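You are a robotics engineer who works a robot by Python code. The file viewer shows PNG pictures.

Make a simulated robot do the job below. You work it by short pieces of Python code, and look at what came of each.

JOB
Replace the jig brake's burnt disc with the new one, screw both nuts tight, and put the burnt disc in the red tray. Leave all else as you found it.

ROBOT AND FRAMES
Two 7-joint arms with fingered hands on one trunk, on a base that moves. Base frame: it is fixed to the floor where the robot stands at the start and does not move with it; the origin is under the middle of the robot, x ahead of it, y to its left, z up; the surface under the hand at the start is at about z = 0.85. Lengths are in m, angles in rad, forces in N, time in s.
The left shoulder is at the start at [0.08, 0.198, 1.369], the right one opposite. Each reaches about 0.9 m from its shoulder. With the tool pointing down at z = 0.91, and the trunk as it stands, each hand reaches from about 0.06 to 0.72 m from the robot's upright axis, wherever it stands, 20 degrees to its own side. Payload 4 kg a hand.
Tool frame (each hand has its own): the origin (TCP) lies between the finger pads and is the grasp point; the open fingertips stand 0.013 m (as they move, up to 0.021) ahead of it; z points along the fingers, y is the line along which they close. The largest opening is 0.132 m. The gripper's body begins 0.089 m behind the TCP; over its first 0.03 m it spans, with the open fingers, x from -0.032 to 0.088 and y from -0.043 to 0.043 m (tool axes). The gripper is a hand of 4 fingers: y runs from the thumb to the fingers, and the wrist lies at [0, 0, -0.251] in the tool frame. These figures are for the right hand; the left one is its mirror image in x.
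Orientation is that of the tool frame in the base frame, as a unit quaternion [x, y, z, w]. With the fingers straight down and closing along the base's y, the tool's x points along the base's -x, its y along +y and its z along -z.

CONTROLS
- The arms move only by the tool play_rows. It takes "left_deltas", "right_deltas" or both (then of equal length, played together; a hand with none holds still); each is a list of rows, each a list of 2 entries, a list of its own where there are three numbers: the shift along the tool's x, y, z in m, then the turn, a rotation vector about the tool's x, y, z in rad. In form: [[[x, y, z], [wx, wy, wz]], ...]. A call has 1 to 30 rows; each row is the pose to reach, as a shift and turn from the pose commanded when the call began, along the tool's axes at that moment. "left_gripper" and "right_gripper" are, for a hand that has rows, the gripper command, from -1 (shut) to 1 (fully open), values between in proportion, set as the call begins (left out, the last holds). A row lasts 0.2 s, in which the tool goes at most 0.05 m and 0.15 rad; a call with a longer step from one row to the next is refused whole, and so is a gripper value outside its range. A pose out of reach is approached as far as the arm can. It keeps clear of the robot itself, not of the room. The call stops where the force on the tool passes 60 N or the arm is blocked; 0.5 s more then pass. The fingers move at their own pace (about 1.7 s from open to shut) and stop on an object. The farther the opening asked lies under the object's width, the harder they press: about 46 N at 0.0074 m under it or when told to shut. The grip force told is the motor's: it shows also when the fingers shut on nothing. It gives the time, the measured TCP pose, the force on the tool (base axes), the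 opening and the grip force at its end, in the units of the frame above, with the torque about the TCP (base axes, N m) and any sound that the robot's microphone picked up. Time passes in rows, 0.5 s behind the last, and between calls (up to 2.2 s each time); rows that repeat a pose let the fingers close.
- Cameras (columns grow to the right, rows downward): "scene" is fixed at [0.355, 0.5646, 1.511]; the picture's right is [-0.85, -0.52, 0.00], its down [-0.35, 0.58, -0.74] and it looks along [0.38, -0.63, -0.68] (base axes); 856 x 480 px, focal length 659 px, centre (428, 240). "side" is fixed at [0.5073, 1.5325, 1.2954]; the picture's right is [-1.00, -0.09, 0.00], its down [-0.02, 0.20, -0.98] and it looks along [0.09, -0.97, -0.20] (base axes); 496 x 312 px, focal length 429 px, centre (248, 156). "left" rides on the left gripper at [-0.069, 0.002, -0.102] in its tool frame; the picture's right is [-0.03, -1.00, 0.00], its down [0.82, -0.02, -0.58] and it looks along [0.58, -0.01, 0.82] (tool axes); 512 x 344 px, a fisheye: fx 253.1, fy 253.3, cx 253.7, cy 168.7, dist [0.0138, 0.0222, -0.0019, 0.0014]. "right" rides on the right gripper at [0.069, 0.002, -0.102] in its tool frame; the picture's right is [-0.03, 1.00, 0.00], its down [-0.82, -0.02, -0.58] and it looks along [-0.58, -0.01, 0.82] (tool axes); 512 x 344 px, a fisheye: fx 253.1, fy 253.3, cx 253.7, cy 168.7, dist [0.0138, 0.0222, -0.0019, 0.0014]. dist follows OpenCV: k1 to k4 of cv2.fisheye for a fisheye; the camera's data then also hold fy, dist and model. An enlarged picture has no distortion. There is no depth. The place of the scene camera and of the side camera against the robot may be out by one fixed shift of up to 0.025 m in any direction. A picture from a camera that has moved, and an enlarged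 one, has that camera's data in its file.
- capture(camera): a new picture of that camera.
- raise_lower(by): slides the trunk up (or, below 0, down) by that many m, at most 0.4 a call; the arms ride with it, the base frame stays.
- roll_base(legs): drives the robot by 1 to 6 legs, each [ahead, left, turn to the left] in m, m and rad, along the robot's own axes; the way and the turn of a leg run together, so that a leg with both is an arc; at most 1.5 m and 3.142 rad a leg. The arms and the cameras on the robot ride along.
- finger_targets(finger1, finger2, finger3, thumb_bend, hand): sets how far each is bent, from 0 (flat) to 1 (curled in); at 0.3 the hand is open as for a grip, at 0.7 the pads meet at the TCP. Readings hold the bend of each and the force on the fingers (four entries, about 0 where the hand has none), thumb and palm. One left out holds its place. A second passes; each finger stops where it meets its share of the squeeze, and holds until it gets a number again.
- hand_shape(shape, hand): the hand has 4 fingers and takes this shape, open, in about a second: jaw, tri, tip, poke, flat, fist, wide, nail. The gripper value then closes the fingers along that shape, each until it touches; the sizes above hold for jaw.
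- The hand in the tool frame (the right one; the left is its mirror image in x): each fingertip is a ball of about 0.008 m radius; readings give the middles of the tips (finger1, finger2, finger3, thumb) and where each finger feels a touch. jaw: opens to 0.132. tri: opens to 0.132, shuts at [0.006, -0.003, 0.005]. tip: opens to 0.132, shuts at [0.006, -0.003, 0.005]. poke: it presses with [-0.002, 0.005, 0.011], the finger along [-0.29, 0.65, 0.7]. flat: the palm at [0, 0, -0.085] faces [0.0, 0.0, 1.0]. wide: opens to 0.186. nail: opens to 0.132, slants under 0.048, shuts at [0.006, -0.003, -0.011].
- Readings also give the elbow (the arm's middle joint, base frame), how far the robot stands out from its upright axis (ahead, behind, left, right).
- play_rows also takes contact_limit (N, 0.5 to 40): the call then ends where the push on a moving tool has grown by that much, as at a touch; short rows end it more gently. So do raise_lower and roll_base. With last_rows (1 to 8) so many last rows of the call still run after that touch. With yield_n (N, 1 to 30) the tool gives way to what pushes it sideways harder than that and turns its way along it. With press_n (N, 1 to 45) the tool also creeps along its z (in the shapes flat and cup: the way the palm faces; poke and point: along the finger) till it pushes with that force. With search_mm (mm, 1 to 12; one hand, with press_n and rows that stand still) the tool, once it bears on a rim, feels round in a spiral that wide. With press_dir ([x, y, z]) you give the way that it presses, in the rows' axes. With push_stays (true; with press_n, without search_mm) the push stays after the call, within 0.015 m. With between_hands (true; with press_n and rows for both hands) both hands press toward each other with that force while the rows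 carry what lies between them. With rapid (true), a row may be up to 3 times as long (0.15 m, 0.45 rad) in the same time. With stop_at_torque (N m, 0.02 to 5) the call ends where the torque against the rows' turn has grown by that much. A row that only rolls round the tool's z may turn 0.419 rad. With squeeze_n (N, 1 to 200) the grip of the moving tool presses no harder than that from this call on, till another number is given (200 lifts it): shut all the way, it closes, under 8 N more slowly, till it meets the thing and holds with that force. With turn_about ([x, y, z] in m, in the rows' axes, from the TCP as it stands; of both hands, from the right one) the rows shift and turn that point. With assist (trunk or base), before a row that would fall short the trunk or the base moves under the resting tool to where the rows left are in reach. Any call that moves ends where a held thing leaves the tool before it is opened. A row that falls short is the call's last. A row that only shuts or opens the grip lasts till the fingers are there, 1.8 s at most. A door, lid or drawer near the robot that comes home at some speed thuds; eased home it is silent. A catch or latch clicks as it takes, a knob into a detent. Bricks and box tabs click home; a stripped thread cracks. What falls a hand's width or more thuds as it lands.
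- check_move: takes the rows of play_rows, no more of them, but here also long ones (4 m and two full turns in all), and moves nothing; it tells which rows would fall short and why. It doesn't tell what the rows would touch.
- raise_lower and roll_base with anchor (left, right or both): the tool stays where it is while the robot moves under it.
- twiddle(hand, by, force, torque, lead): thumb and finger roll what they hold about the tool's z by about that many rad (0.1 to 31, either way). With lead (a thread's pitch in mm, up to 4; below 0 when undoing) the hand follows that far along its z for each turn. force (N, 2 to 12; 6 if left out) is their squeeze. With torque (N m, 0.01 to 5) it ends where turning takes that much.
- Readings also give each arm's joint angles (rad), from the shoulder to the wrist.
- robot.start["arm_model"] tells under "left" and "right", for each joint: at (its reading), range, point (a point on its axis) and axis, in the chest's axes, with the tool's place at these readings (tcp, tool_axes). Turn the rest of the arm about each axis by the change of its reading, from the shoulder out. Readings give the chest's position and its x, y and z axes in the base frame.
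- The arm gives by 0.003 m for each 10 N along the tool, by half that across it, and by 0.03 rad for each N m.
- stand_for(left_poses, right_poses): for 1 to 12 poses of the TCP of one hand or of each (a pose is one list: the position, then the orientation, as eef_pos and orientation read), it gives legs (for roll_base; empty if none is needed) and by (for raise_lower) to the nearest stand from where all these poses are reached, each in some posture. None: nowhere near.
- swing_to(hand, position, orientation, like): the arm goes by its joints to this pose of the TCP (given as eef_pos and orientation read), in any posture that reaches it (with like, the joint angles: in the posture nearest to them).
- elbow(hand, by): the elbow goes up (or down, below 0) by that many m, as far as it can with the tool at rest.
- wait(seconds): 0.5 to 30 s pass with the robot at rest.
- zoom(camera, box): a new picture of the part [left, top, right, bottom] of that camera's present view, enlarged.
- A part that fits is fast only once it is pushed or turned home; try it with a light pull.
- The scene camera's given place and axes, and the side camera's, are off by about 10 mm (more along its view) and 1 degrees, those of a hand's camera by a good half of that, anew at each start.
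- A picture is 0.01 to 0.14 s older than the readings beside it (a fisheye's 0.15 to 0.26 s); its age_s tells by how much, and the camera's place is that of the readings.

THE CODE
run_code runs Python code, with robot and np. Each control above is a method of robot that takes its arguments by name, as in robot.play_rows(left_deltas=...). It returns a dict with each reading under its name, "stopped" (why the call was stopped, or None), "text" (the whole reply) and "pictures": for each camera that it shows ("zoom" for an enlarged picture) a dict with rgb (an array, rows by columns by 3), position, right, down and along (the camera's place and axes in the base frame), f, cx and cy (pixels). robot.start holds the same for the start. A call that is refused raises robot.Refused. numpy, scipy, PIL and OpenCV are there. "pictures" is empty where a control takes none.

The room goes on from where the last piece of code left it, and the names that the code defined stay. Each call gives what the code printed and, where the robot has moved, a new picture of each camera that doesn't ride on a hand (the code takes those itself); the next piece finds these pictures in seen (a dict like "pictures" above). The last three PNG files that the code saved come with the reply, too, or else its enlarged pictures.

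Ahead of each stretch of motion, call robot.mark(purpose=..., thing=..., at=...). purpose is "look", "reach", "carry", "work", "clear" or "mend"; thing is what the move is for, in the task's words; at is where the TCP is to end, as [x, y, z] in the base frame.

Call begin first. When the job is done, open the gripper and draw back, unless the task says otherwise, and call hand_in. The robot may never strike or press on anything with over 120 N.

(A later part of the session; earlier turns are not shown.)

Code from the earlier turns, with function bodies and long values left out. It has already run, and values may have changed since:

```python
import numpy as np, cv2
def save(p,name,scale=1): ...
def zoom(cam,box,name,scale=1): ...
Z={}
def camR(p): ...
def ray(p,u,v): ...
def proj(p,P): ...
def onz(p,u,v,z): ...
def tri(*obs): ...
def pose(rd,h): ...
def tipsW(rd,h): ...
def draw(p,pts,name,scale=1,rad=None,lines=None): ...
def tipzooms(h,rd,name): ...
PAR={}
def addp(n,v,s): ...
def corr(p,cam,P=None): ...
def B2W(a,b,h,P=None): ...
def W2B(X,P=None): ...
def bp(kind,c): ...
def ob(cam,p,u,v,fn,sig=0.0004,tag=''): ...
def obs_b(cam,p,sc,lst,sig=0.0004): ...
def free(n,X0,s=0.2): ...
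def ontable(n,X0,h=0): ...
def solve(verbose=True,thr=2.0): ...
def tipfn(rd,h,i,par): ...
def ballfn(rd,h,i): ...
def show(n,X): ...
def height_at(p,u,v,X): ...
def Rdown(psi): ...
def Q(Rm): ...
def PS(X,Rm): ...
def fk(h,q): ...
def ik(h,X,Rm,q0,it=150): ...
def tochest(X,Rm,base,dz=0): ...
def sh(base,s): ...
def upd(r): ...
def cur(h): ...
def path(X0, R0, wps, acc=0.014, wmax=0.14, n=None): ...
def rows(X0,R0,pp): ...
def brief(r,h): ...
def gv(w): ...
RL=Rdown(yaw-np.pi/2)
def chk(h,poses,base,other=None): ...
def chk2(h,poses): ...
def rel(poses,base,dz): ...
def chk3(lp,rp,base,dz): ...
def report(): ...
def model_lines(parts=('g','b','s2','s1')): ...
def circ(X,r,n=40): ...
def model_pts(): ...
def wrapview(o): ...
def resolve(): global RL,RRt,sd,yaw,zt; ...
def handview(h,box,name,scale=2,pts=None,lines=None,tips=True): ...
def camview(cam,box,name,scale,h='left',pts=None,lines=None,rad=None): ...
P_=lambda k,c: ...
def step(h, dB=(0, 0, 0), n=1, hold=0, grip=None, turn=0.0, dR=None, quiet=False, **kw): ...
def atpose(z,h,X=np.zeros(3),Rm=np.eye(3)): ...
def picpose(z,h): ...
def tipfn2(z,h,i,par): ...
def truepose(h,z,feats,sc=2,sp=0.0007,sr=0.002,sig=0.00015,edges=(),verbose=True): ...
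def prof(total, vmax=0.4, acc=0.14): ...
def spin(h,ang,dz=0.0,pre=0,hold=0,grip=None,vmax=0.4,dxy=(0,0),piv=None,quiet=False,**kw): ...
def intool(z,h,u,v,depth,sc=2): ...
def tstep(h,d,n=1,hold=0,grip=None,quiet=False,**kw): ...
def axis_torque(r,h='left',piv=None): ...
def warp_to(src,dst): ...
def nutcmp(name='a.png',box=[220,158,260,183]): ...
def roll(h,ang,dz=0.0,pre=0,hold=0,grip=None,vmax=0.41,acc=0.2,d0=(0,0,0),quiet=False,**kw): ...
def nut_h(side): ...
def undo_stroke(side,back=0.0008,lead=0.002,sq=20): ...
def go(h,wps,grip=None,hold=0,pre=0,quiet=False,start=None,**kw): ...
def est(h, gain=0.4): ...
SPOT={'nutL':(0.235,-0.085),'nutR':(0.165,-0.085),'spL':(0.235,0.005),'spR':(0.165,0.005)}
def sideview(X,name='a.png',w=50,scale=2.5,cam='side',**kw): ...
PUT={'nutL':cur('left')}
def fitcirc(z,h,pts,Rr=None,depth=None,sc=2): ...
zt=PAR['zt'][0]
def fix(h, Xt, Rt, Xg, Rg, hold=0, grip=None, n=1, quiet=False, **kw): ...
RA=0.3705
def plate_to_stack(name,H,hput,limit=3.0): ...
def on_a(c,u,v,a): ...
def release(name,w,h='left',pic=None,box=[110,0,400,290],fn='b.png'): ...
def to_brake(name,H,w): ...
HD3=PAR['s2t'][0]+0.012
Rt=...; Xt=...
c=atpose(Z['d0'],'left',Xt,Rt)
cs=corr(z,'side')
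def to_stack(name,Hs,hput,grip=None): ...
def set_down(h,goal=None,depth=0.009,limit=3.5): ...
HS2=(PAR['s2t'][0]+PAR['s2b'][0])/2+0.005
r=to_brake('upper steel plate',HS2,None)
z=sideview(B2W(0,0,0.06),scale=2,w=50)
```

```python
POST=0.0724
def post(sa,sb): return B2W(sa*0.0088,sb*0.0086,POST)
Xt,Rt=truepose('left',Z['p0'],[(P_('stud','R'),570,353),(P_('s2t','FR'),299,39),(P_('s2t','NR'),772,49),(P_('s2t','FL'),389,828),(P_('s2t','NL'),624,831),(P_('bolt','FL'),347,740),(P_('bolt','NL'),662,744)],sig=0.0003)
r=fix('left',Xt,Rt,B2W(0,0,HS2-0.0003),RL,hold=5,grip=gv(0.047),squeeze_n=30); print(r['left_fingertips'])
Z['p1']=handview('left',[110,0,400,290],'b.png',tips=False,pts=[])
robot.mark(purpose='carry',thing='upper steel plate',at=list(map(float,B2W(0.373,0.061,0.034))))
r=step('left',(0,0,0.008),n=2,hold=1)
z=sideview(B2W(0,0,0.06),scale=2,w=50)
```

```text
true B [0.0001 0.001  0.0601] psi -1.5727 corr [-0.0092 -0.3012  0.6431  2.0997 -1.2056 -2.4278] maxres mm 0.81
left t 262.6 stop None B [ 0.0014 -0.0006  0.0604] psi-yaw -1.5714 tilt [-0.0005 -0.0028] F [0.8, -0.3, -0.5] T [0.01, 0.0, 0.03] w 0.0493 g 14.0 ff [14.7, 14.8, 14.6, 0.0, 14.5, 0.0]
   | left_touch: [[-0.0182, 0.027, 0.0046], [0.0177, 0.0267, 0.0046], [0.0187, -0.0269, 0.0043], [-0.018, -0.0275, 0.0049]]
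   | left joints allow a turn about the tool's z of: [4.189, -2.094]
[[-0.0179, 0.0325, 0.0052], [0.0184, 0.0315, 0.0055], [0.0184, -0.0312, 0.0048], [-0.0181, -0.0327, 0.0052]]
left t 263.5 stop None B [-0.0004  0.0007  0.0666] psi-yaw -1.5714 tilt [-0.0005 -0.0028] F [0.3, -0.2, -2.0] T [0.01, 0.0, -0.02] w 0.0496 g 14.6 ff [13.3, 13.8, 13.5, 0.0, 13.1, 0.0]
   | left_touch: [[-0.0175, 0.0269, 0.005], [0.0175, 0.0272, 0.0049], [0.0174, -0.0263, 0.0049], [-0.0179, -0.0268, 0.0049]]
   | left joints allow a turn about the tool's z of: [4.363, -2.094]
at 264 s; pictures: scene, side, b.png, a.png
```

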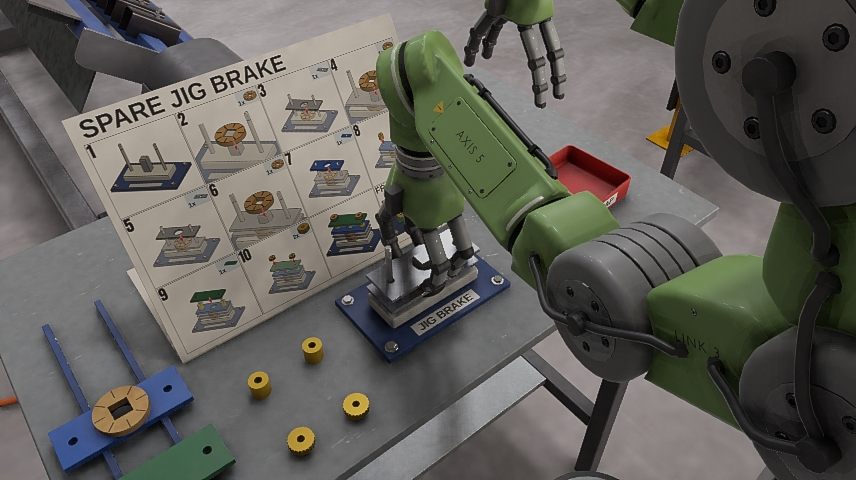

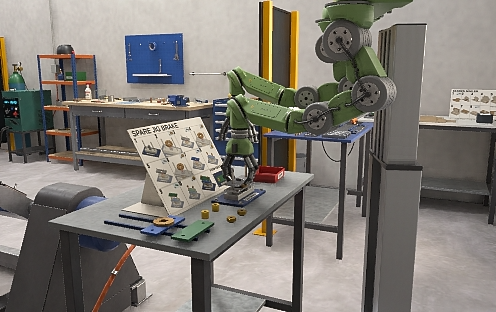

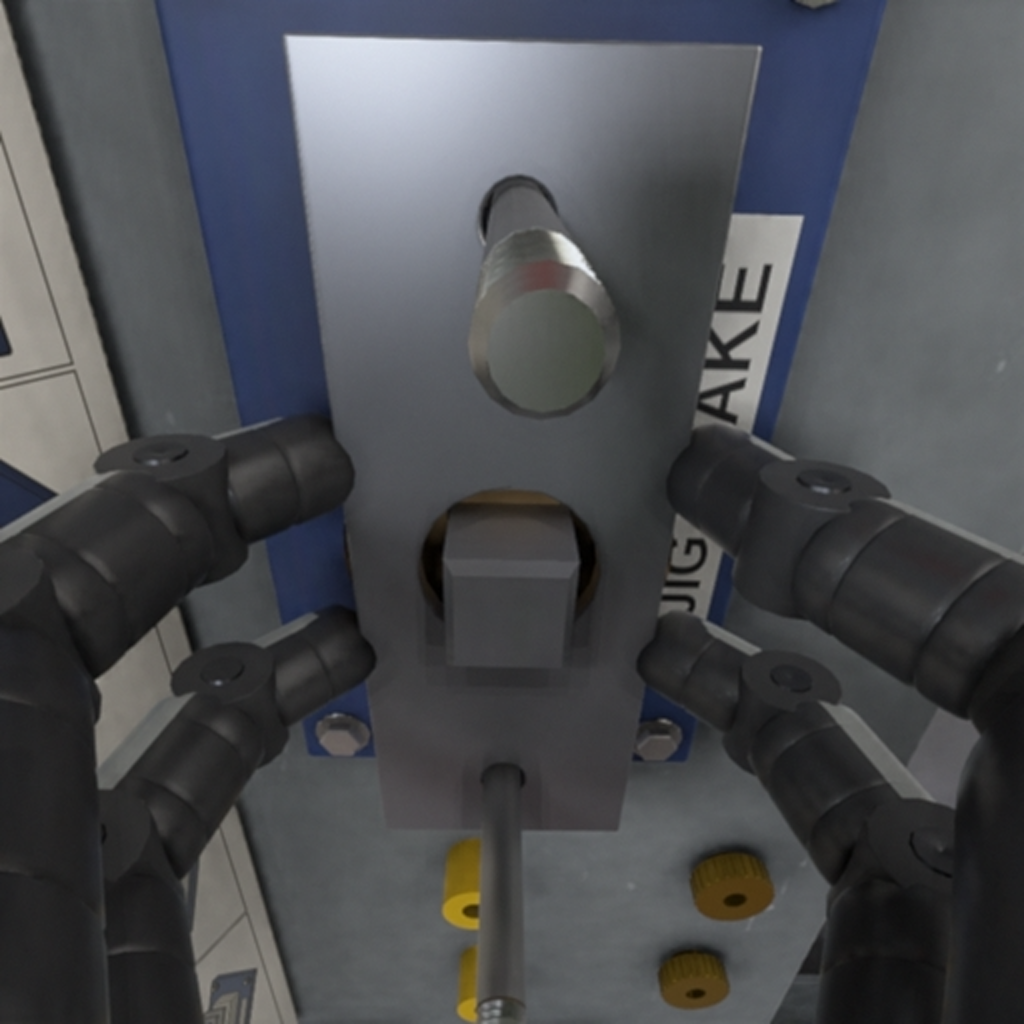

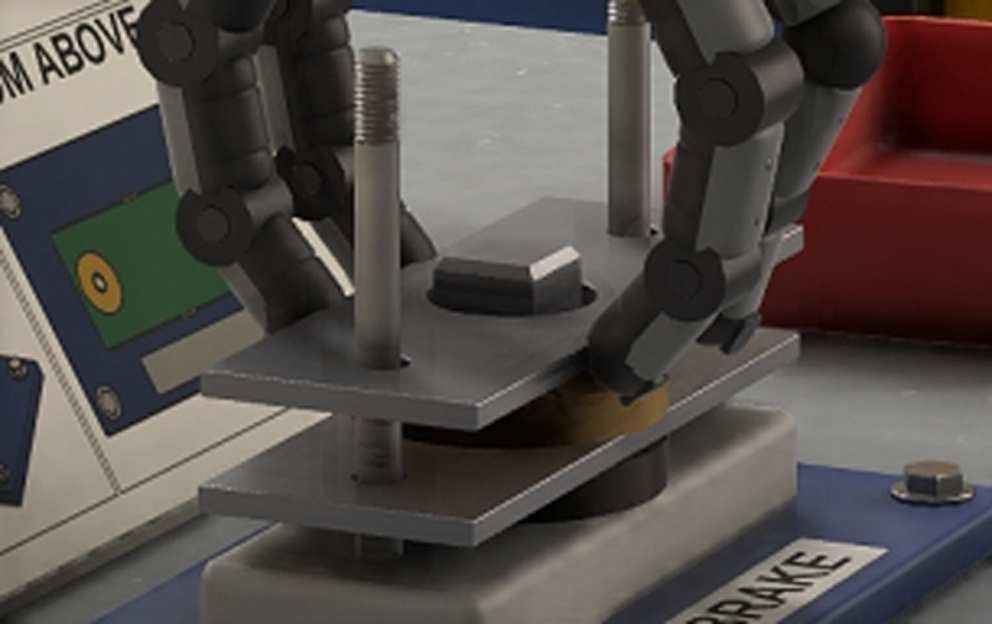

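```python
SPOT['stack']=(0.372,0.0612)
r=to_stack('upper steel plate',HS2+0.0077,0.036)
r=set_down('left',(0.3732,0.0615))
assert r['stopped']
release('upper steel plate',0.066,pic='s2_put')
HD2=PAR['s1t'][0]+0.012; print(HD2)
r=to_brake('middle disc',HD2,None)
Z['d0']=handview('left',[110,0,400,290],'c.png',tips=False,lines=model_lines(('s1',)))
z=sideview(B2W(RA,0.06,0.02),scale=2,w=70)
```

```text
left t 269.5 stop None B [0.3725 0.0596 0.0403] psi-yaw -1.5614 tilt [ 0.0012 -0.0016] F [1.0, 0.5, -2.3] T [0.01, -0.01, 0.01] w 0.0495 g 14.7 ff [12.3, 12.4, 12.4, 0.1, 12.2, 0.0]
   | left_touch: [[-0.0186, 0.0275, 0.005], [0.0179, 0.0273, 0.0049], [0.0174, -0.0266, 0.0046], [-0.0184, -0.0266, 0.005]]
   | left joints allow a turn about the tool's z of: [3.142, -2.967]
left t 271.5 stop stopped in row 6 (left hand): the force on the tool changed by as much as was asked; the commanded pose now lies on the row's line, as far along as the tool got B [0.3742 0.0605 0.0347] psi-yaw -1.5614 tilt [0. 0.] F [0.5, -0.3, -2.0] T [0.02, 0.0, -0.02] w 0.0495 g 14.3 ff [12.3, 12.4, 12.5, 0.0, 12.2, 0.1]
   | left_touch: [[-0.0181, 0.0273, 0.0053], [0.0176, 0.0269, 0.0045], [0.0175, -0.0273, 0.0049], [-0.0182, -0.027, 0.0047]]
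   | left joints allow a turn about the tool's z of: [2.967, -2.967]
   | stopped in row 6 (left hand): the force on the tool changed by as much as was asked; the commanded pose now lies on the row's line, as far along as the tool got
0.05511083738461936
left t 278.3 stop None B [ 0.001  -0.0001  0.0569] psi-yaw -1.5703 tilt [0. 0.] F [-0.5, -0.4, 0.2] T [0.0, -0.02, 0.01] w 0.065 g 0.1 ff [0.0, 0.0, 0.0, 0.0, 0.1, 0.0]
   | left joints allow a turn about the tool's z of: [4.363, -2.094]
at 278 s; pictures: scene, side, b.png, c.png, a.png
```

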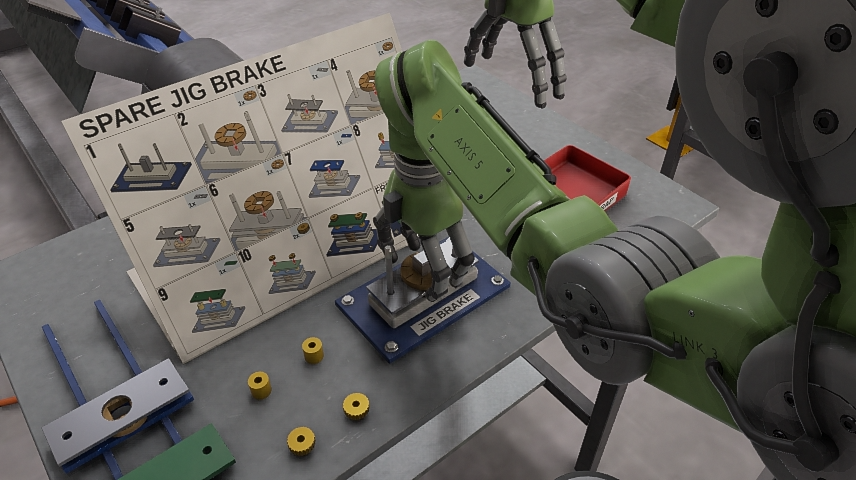

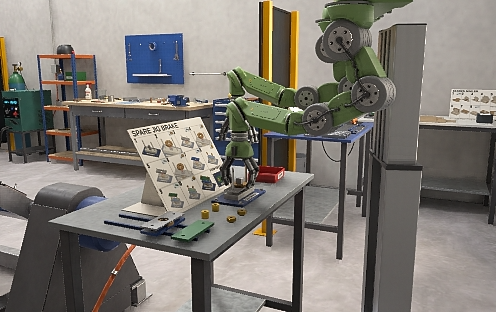

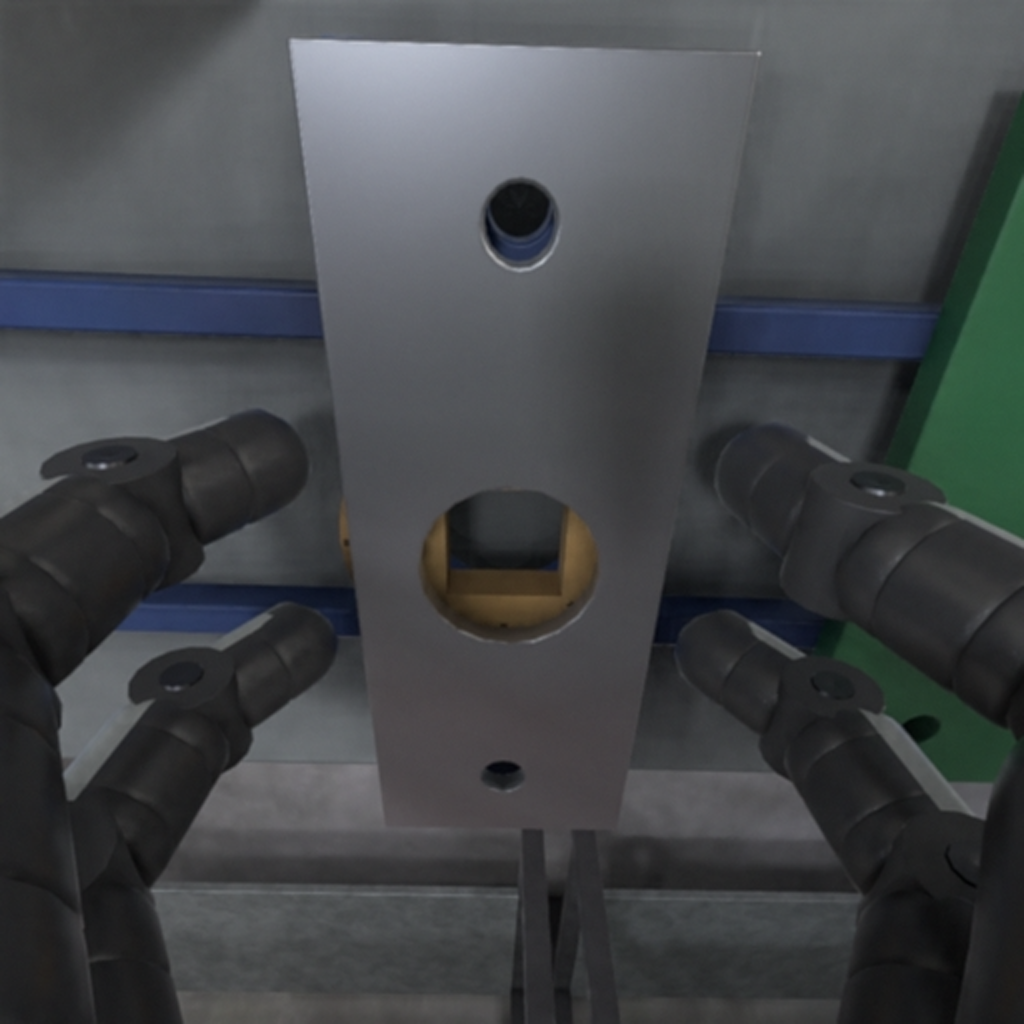

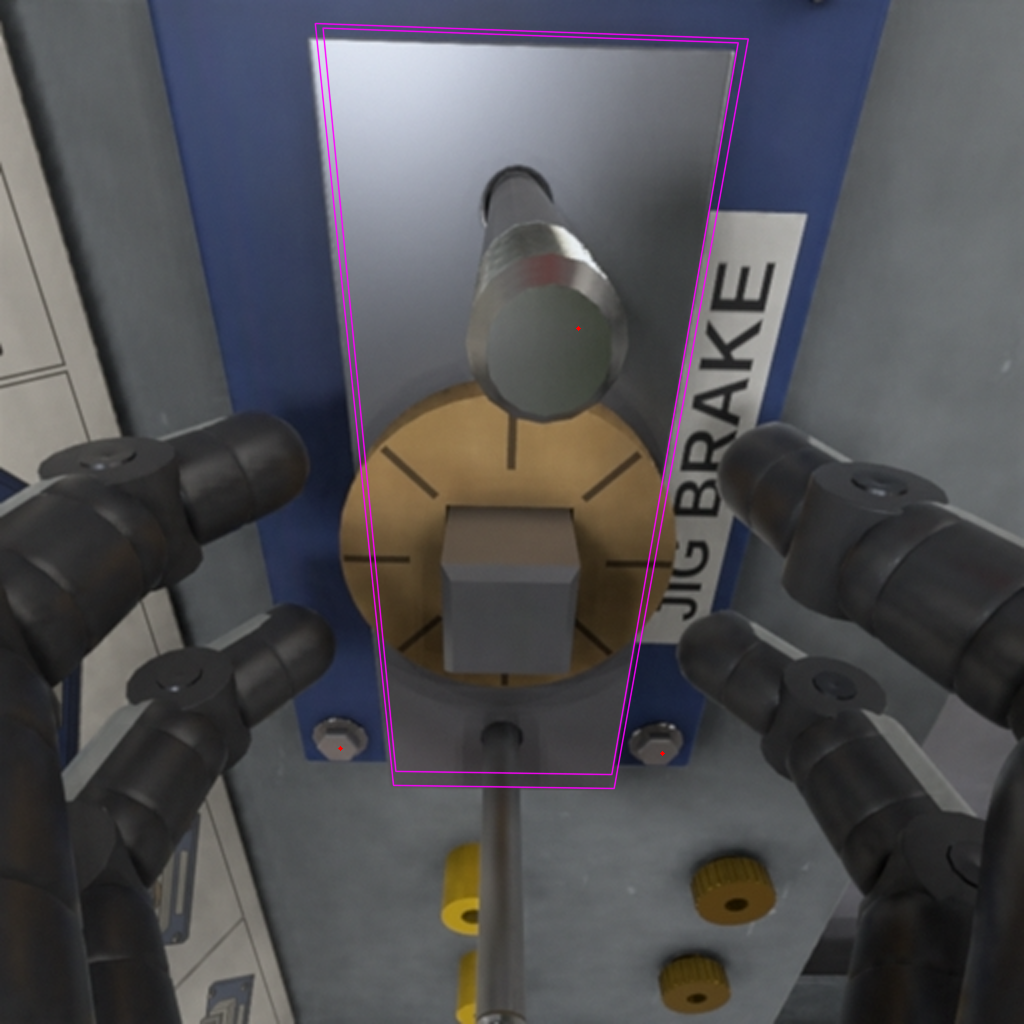

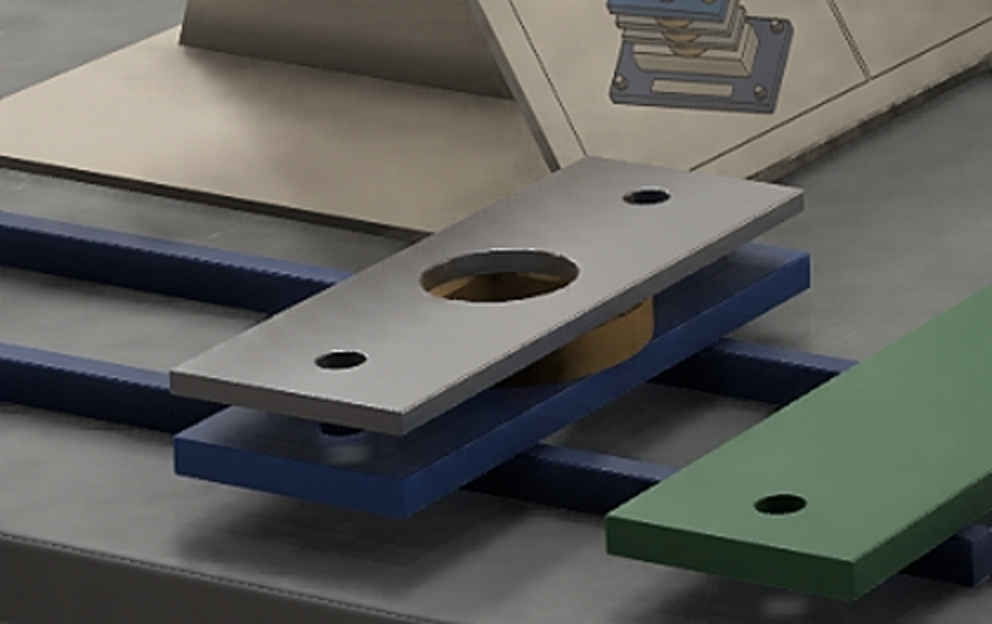

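```python
Xt,Rt=truepose('left',Z['d0'],[(P_('stud','R'),548,351),(P_('s1t','FR'),309,39),(P_('s1t','NR'),735,51),(P_('bolt','FL'),340,744),(P_('bolt','NL'),657,749),(post(-1,1),449,582),(post(-1,-1),571,584),(post(1,-1),567,674),(post(1,1),447,672)],sig=0.0004)
r=fix('left',Xt,Rt,B2W(0,0,HD2),RL,hold=6,grip=gv(0.040),squeeze_n=30); print(r['left_fingertips'])
assert min(r['left_finger forces'][i] for i in (0,1,2,4))>5
r=to_stack('middle disc',HD2,0.0445)
r=set_down('left',(0.3735,0.061))
assert r['stopped']
release('middle disc',0.066,pic='d2_put')
HS1=(PAR['s1t'][0]+PAR['s1b'][0])/2+0.005; print(HS1)
r=to_brake('lower steel plate',HS1,None)
Z['p0']=handview('left',[110,0,400,290],'c.png',tips=False,lines=model_lines(('s1',)))
z=sideview(B2W(0,0,0.08),scale=2,w=80)
```

```text
true B [ 0.0008 -0.0005  0.0577] psi -1.5705 corr [-0.9636 -0.384   1.0608  2.5503 -1.3476 -0.5766] maxres mm 0.63
left t 280.2 stop None B [0.0001 0.001  0.056 ] psi-yaw -1.5703 tilt [ 0.0028 -0.0005] F [-0.3, 0.6, 4.4] T [0.06, -0.02, 0.0] w 0.0423 g 15.3 ff [11.6, 11.8, 12.2, 0.0, 10.2, 0.0]
   | left_touch: [[-0.0163, 0.0232, 0.0047], [0.016, 0.0242, 0.0074], [0.0161, -0.0232, 0.0068], [-0.0153, -0.0236, 0.005]]
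   | left joints allow a turn about the tool's z of: [4.189, -2.094]
[[-0.0178, 0.0284, 0.0046], [0.0179, 0.0284, 0.0034], [0.0174, -0.0277, 0.0043], [-0.0185, -0.0285, 0.0049]]
left t 286.0 stop None B [0.3722 0.0621 0.0463] psi-yaw -1.5703 tilt [-0.0005 -0.0028] F [-0.6, 0.4, 0.1] T [-0.01, 0.04, -0.01] w 0.0423 g 12.5 ff [12.1, 12.1, 11.7, 0.0, 12.2, 0.1]
   | left_touch: [[-0.0156, 0.0248, 0.0051], [0.0165, 0.0237, 0.0053], [0.0163, -0.0229, 0.0049], [-0.0157, -0.0246, 0.0052]]
   | left joints allow a turn about the tool's z of: [3.142, -2.967]
left t 287.3 stop stopped in row 4 (left hand): the force on the tool changed by as much as was asked; the commanded pose now lies on the row's line, as far along as the tool got B [0.372  0.0617 0.0462] psi-yaw -1.5703 tilt [-0.0016 -0.0012] F [0.2, 0.2, 1.3] T [0.0, 0.04, -0.01] w 0.0418 g 12.9 ff [12.2, 11.4, 12.5, 0.0, 11.7, 0.0]
   | left_touch: [[-0.0162, 0.0256, 0.0052], [0.0161, 0.0236, 0.0048], [0.0157, -0.022, 0.0046], [-0.0164, -0.0238, 0.0044]]
   | left joints allow a turn about the tool's z of: [3.142, -2.967]
   | stopped in row 4 (left hand): the force on the tool changed by as much as was asked; the commanded pose now lies on the row's line, as far along as the tool got
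0.04591784629445408
left t 294.5 stop None B [ 0.0002 -0.0014  0.0466] psi-yaw -1.5786 tilt [0. 0.] F [-0.3, 0.0, 0.1] T [0.03, 0.0, -0.02] w 0.0658 g 0.0 ff [0.0, 0.0, 0.0, 0.1, 0.0, 0.0]
   | left joints allow a turn about the tool's z of: [4.189, -2.094]
at 294 s; pictures: scene, side, b.png, c.png, a.png
```

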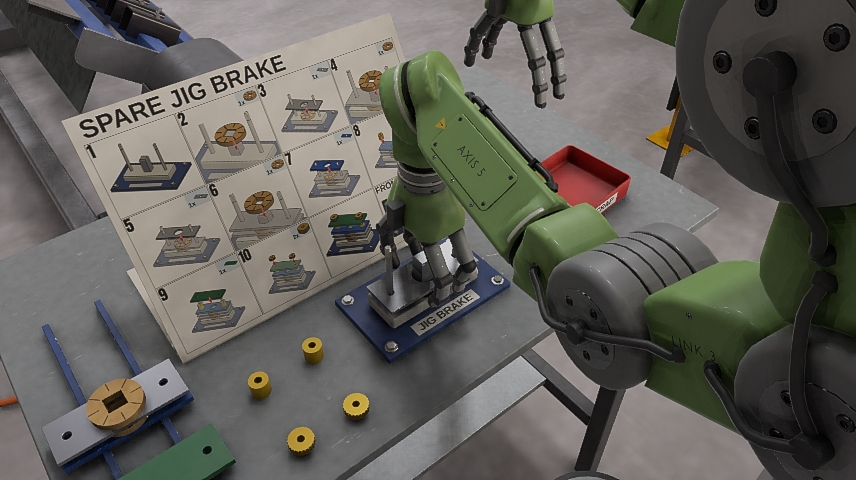

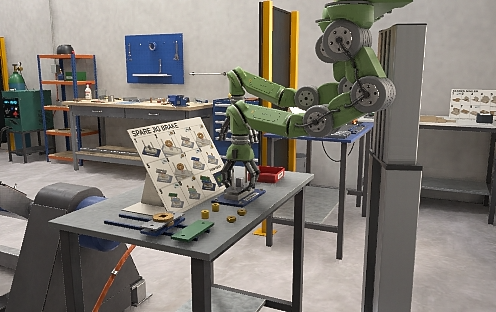

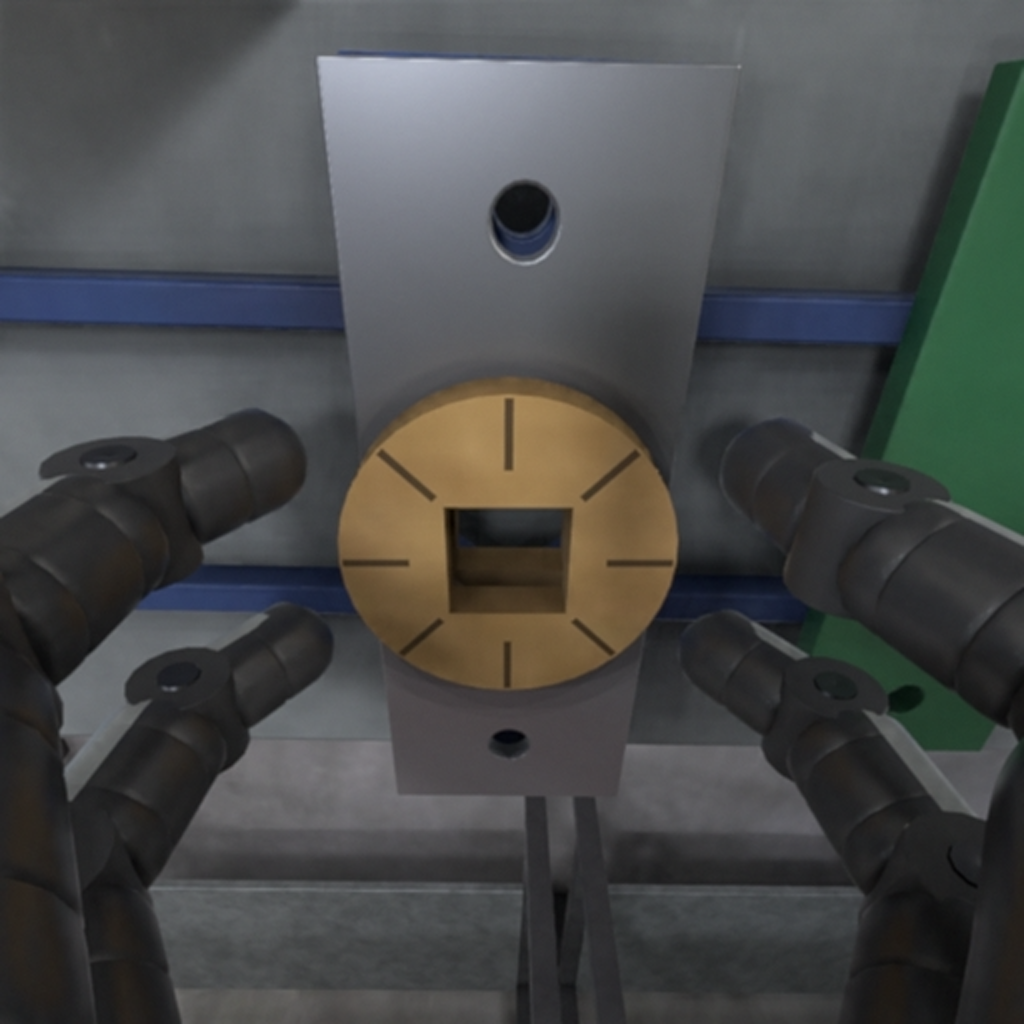

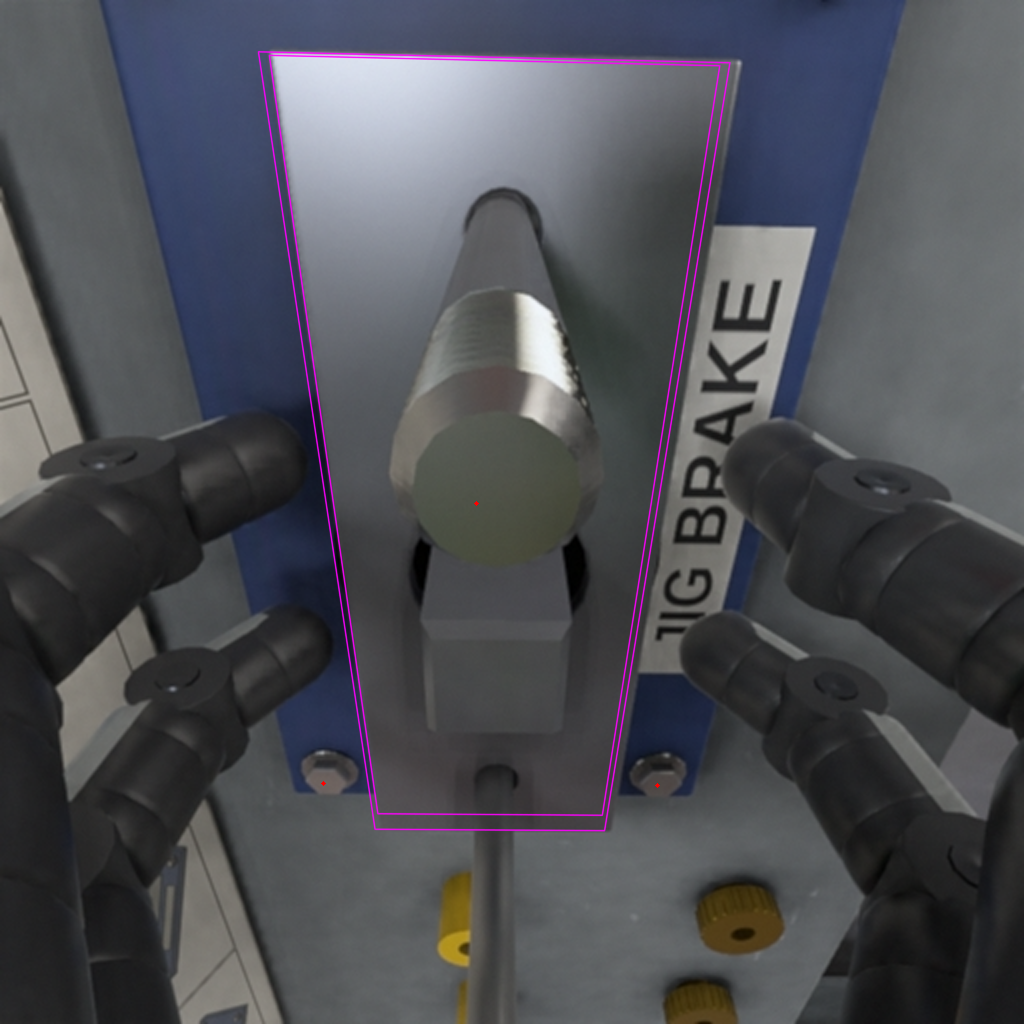

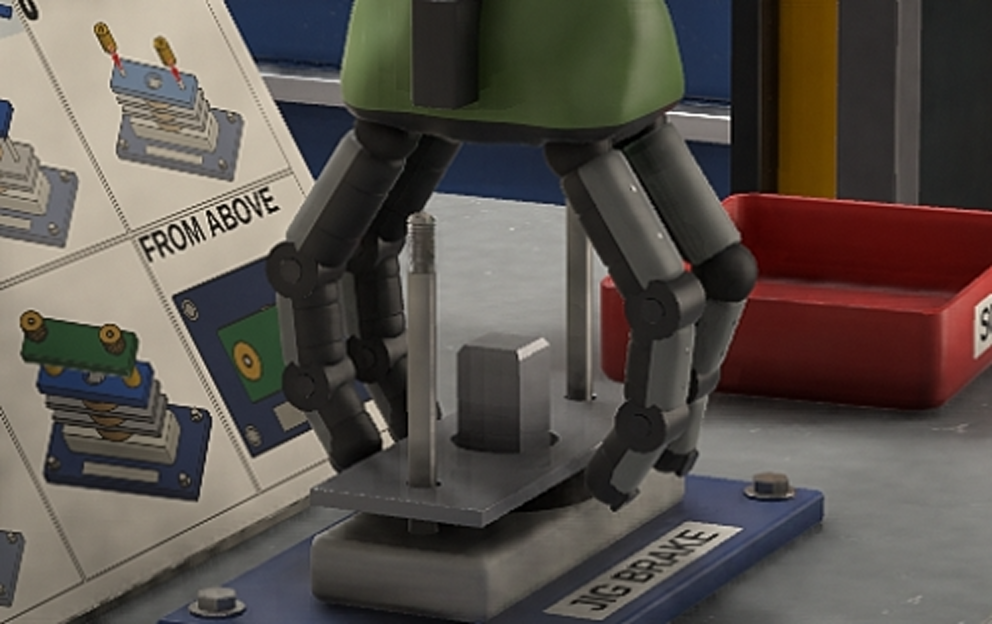

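```python
Xt,Rt=truepose('left',Z['p0'],[(P_('stud','R'),497,490),(P_('s1t','FR'),271,52),(P_('s1t','NR'),740,61),(P_('s1t','FL'),374,829),(P_('s1t','NL'),611,831),(P_('bolt','FL'),326,779),(P_('bolt','NL'),660,783),(post(-1,1),430,638),(post(-1,-1),563,640)],sig=0.0004)
r=fix('left',Xt,Rt,B2W(0,0,HS1-0.0002),RL,hold=5,grip=gv(0.047),squeeze_n=30); print(r['left_fingertips'])
assert min(r['left_finger forces'][i] for i in (0,1,2,4))>5
r=to_stack('lower steel plate',HS1,0.0505)
r=set_down('left',(0.3728,0.0615))
assert r['stopped']
release('lower steel plate',0.066,pic='s1_put')
z=sideview(B2W(0,0,0.05),scale=2,w=60)
Z['r3']=zoom('right',[280,210,400,330],'c.png',2)
```

```text
true B [-0.001  -0.0024  0.0463] psi -1.5772 corr [-0.2334 -0.3345 -0.0385  0.6054 -0.6943  1.5585] maxres mm 0.74
left t 296.2 stop None B [0.0012 0.0013 0.0436] psi-yaw -1.5714 tilt [-0.0012  0.0016] F [-0.4, 0.5, -0.1] T [-0.03, -0.03, -0.03] w 0.0494 g 16.6 ff [16.1, 16.0, 16.5, 0.0, 16.0, 0.0]
   | left_touch: [[-0.018, 0.0267, 0.0051], [0.0184, 0.0275, 0.0052], [0.0177, -0.027, 0.0053], [-0.019, -0.0273, 0.0035]]
   | left joints allow a turn about the tool's z of: [4.189, -2.094]
[[-0.0181, 0.033, 0.0051], [0.0175, 0.0319, 0.0047], [0.0184, -0.0321, 0.0052], [-0.0186, -0.0315, 0.005]]
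left t 302.7 stop None B [0.3722 0.0605 0.0544] psi-yaw -1.5714 tilt [-0.0012  0.0016] F [-0.1, 0.4, -3.3] T [-0.01, 0.0, 0.01] w 0.0497 g 16.4 ff [13.5, 14.7, 14.7, 0.1, 14.6, 0.0]
   | left_touch: [[-0.0168, 0.0263, 0.0055], [0.0179, 0.0272, 0.0052], [0.0174, -0.027, 0.0058], [-0.018, -0.0268, 0.0046]]
   | left joints allow a turn about the tool's z of: [3.142, -2.967]
left t 304.3 stop None B [0.3741 0.0604 0.0463] psi-yaw -1.5714 tilt [-0.0012  0.0016] F [-1.0, -0.3, -1.2] T [-0.05, 0.03, 0.0] w 0.0497 g 15.9 ff [13.6, 14.6, 14.6, 0.0, 14.5, 0.0]
   | left_touch: [[-0.0181, 0.0271, 0.0045], [0.0181, 0.0268, 0.0048], [0.0185, -0.0264, 0.0048], [-0.0185, -0.027, 0.0053]]
   | left joints allow a turn about the tool's z of: [3.142, -2.967]
Traceback (most recent call last):
  File "code76", line 7, in <module>
    assert r['stopped']
           ~^^^^^^^^^^^
AssertionError
at 304 s; pictures: scene, side
```

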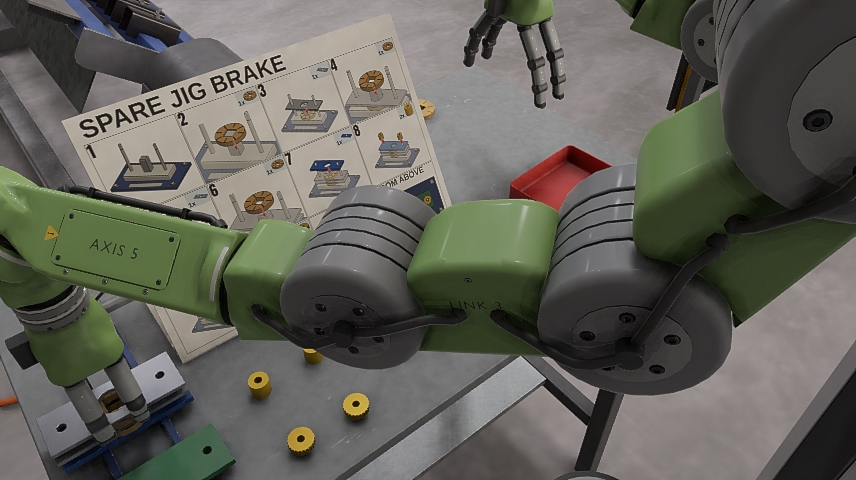

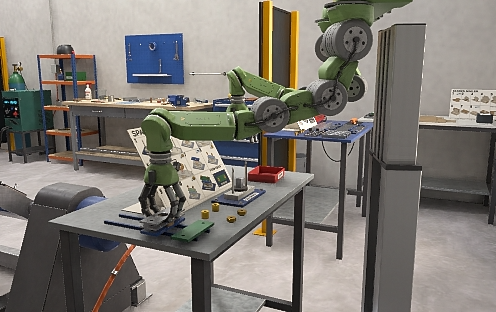

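```python
r=step('left',(0,0,-0.003),n=3,contact_limit=2.5)
release('lower steel plate',0.066,pic='s1_put')
z=sideview(B2W(RA,0.06,0.03),scale=2,w=70)
Z['r3']=zoom('right',[280,190,400,310],'c.png',2)
```

```text
left t 305.3 stop stopped in row 2 (left hand): the force on the tool changed by as much as was asked; the commanded pose now lies on the row's line, as far along as the tool got B [0.3738 0.0608 0.0463] psi-yaw -1.5714 tilt [-0.0012  0.0016] F [-0.1, 0.7, -1.6] T [-0.02, -0.02, 0.02] w 0.0497 g 16.6 ff [13.5, 14.2, 14.4, 0.0, 14.5, 0.0]
   | left_touch: [[-0.0172, 0.0274, 0.0051], [0.0177, 0.027, 0.0045], [0.0179, -0.027, 0.0054], [-0.0179, -0.0272, 0.0046]]
   | left joints allow a turn about the tool's z of: [3.142, -2.967]
   | stopped in row 2 (left hand): the force on the tool changed by as much as was asked; the commanded pose now lies on the row's line, as far along as the tool got
at 307 s; pictures: scene, side, b.png, a.png, c.png
```

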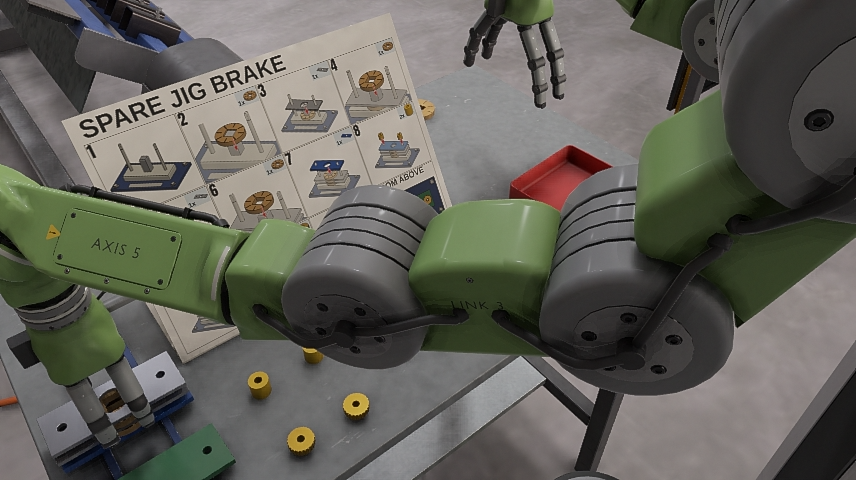

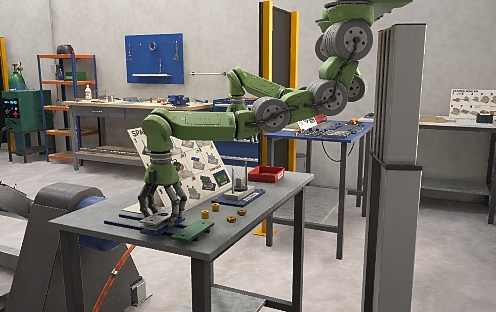

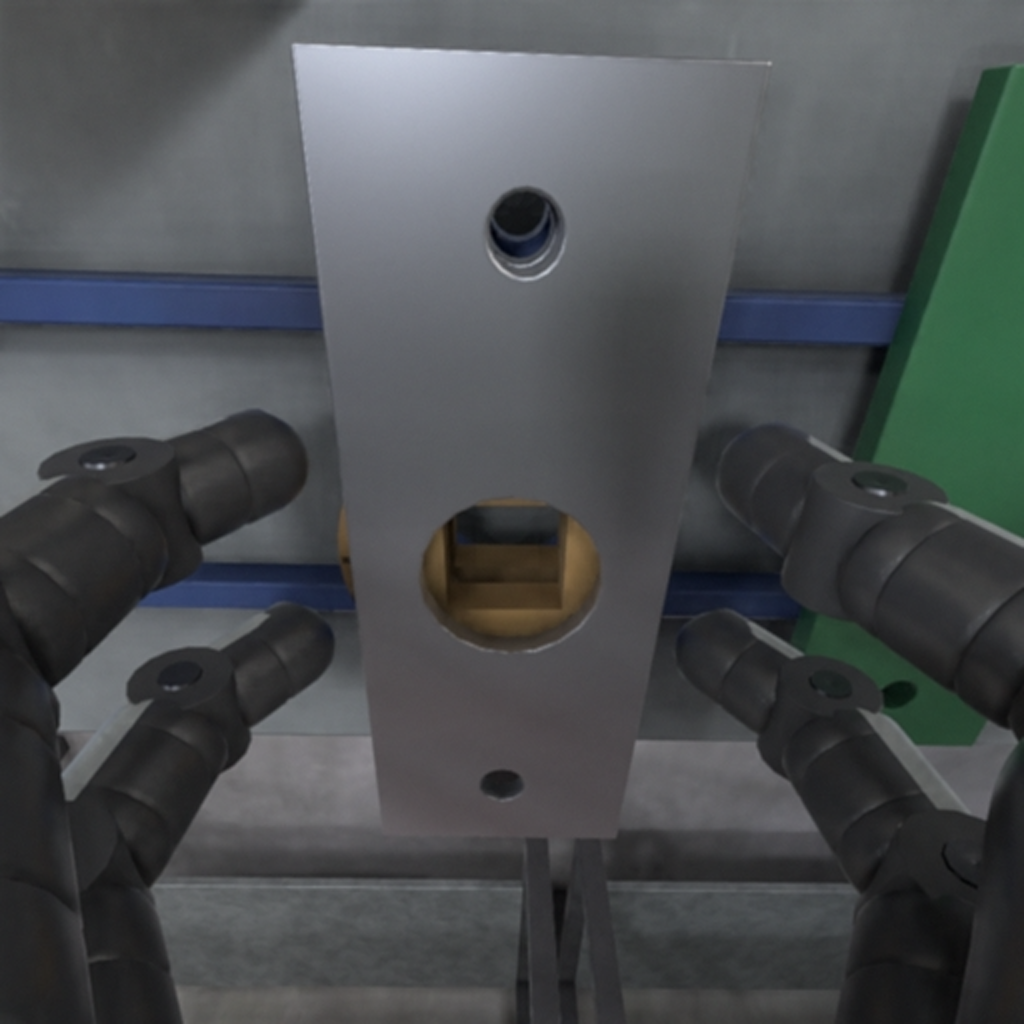

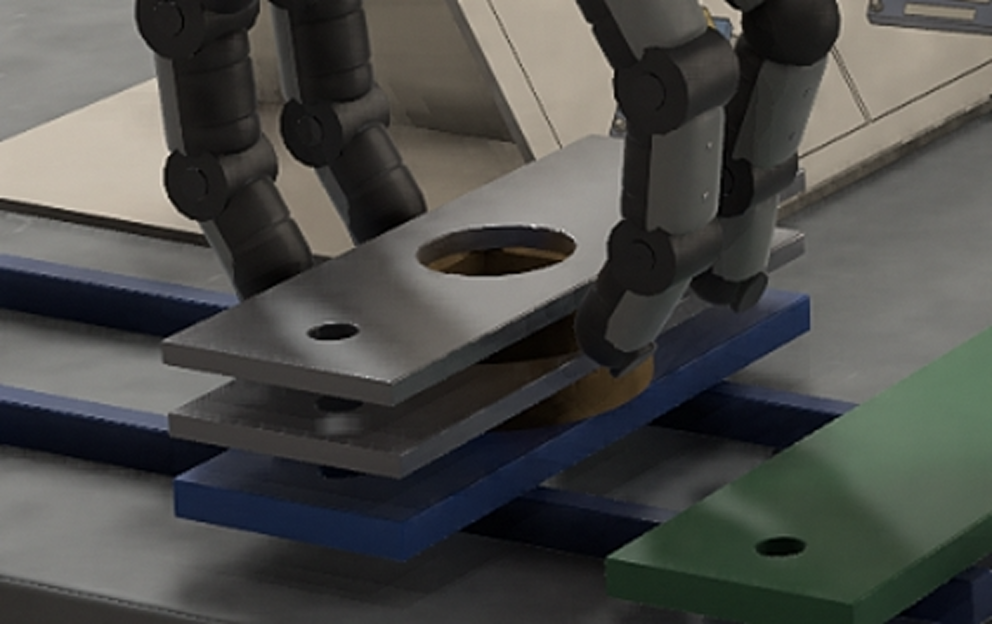

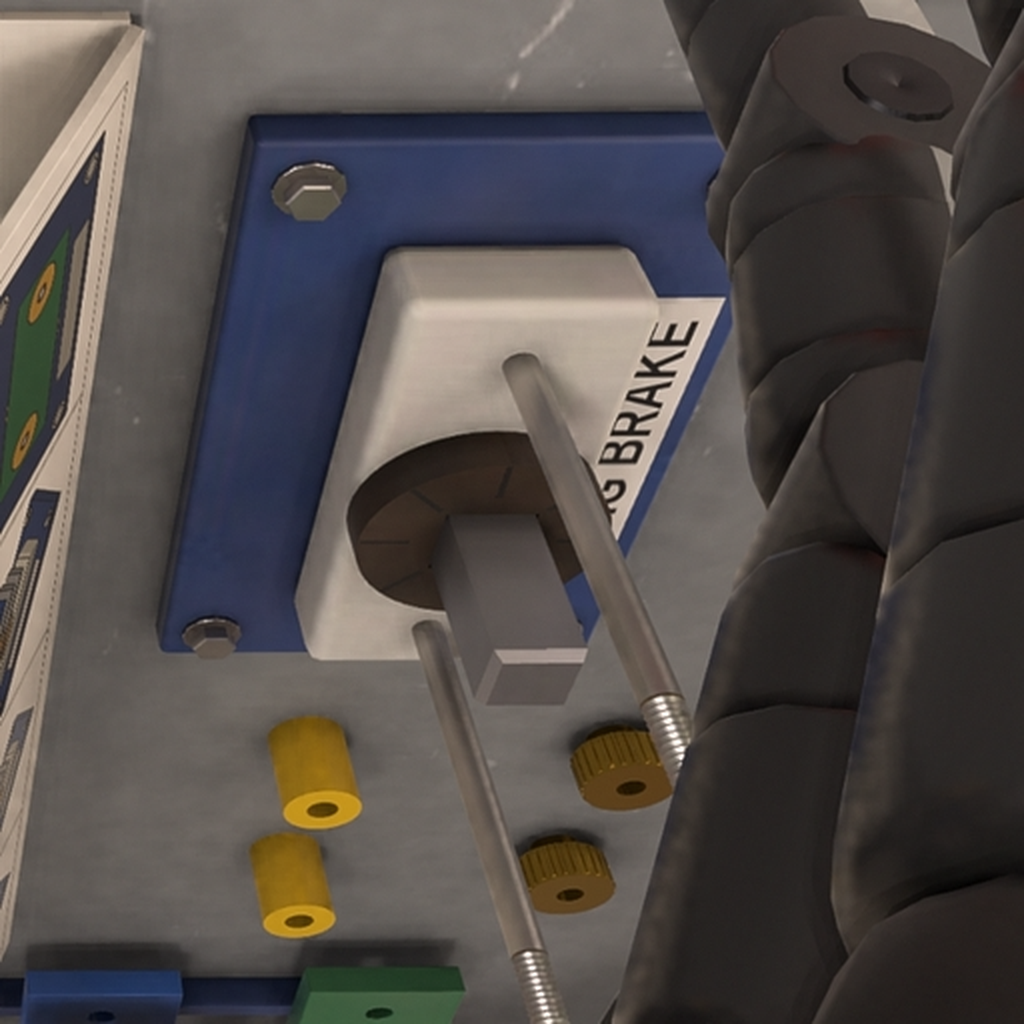

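```python
s=robot.capture(camera='scene')['pictures']['scene']; save(s,'a.png',1.5)
s2=robot.capture(camera='side')['pictures']['side']; save(s2,'b.png',2)
s3=robot.capture(camera='right')['pictures']['right']; save(s3,'c.png',2)
print({k:v for k,v in PAR.items()})
```

```text
{'scene_t': array([0.0023, 0.0013, 0.0114]), 'scene_r': array([0.0188, 0.0058, 0.0047]), 'side_t': array([ 0.0028, -0.0027,  0.0036]), 'side_r': array([-0.0069, -0.0049,  0.0007]), 'left_t': array([-0.0015,  0.0024,  0.0093]), 'left_r': array([ 0.0018, -0.0037, -0.0018]), 'right_t': array([-0.004 ,  0.0003,  0.    ]), 'right_r': array([-0.0079, -0.0016,  0.0073]), 'bxy': array([0.6647, 0.0707]), 'byaw': array([-0.3404]), 'zt': array([0.8507]), 'Ba': array([0.0871]), 'Bb': array([0.0469]), 'hbolt': array([0.0149]), 'La': array([0.0988]), 'Lb': array([0.0592]), 'hb': array([0.0083]), 'Pa': array([0.0697]), 'Pb': array([0.0267]), 'Sa': array([0.0521]), 'hs': array([0.1203]), 'gt': array([0.1039]), 'gb': array([0.0966]), 'bt': array([0.074]), 'bb': array([0.0665]), 's2t': array([0.0571]), 's2b': array([0.0527]), 's1t': array([0.0431]), 's1b': array([0.0387]), 'f_pin': array([ 0.0092, -0.0051, -0.0234]), 'f_shell': array([ 0.0085, -0.0008, -0.0061]), 'f_ball': array([-0.0008, -0.0001, -0.0014]), 'tabNR': array([ 0.3806, -0.3125]), 'scr1': array([ 0.4061, -0.2759]), 'chartL': array([0.8516, 0.3125]), 'chartR': array([ 0.7054, -0.0789]), 'r1far': array([1.0344, 0.3658, 0.86  ]), 'r2far': array([1.0125, 0.3058, 0.8599]), 'ndisc_c': array([ 0.8944, -0.306 ,  0.8596]), 'v_left_0.6659_0.2586_1.0818': array([-0.0001,  0.0003, -0.0006, -0.0001,  0.0002,  0.0024]), 'v_right_0.3688_-0.1357_1.0822': array([-0.0002,  0.0001, -0.0002, -0.0003,  0.0014,  0.0018]), 'v_left_0.3899_-0.0089_1.1283': array([-0.0001,  0.0003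,  0.    ,  0.0008, -0.0006,  0.0019]), 'v_right_0.4276_-0.3652_1.1120': array([ 0.0001, -0.    , -0.    ,  0.0004, -0.0009, -0.0006]), 'v_left_0.6460_0.0489_1.1275': array([-0.0006,  0.0001,  0.0002,  0.0005, -0.0007,  0.0002]), 'v_right_0.6842_-0.3072_1.1134': array([-0.0002,  0.0001,  0.0002,  0.0013,  0.001 , -0.0003]), 'v_left_0.6568_0.0537_1.0758': array([-0.0004, -0.0005, -0.0004, -0.0014,  0.0009,  0.0001]), 'v_left_0.6595_0.0545_1.0734': array([ 0.0001,  0.0003, -0.0002,  0.0002, -0.0001,  0.0003]), 'v_left_0.6641_0.0713_1.0737': array([ 0.0004,  0.0011,  0.0008,  0.0018, -0.0004, -0.0004]), 'v_left_0.6446_0.0850_1.0744': array([ 0.0001, -0.0004, -0.    , -0.0011,  0.0001,  0.    ]), 'v_left_0.7318_0.1271_1.0748': array([ 0.0008, -0.0001, -0.0002, -0.0005, -0.0012,  0.0002]), 'v_left_0.7447_0.1483_1.0745': array([ 0.0002, -0.    ,  0.0001,  0.001 , -0.0003, -0.0002])}
at 307 s; pictures: a.png, b.png, c.png
```

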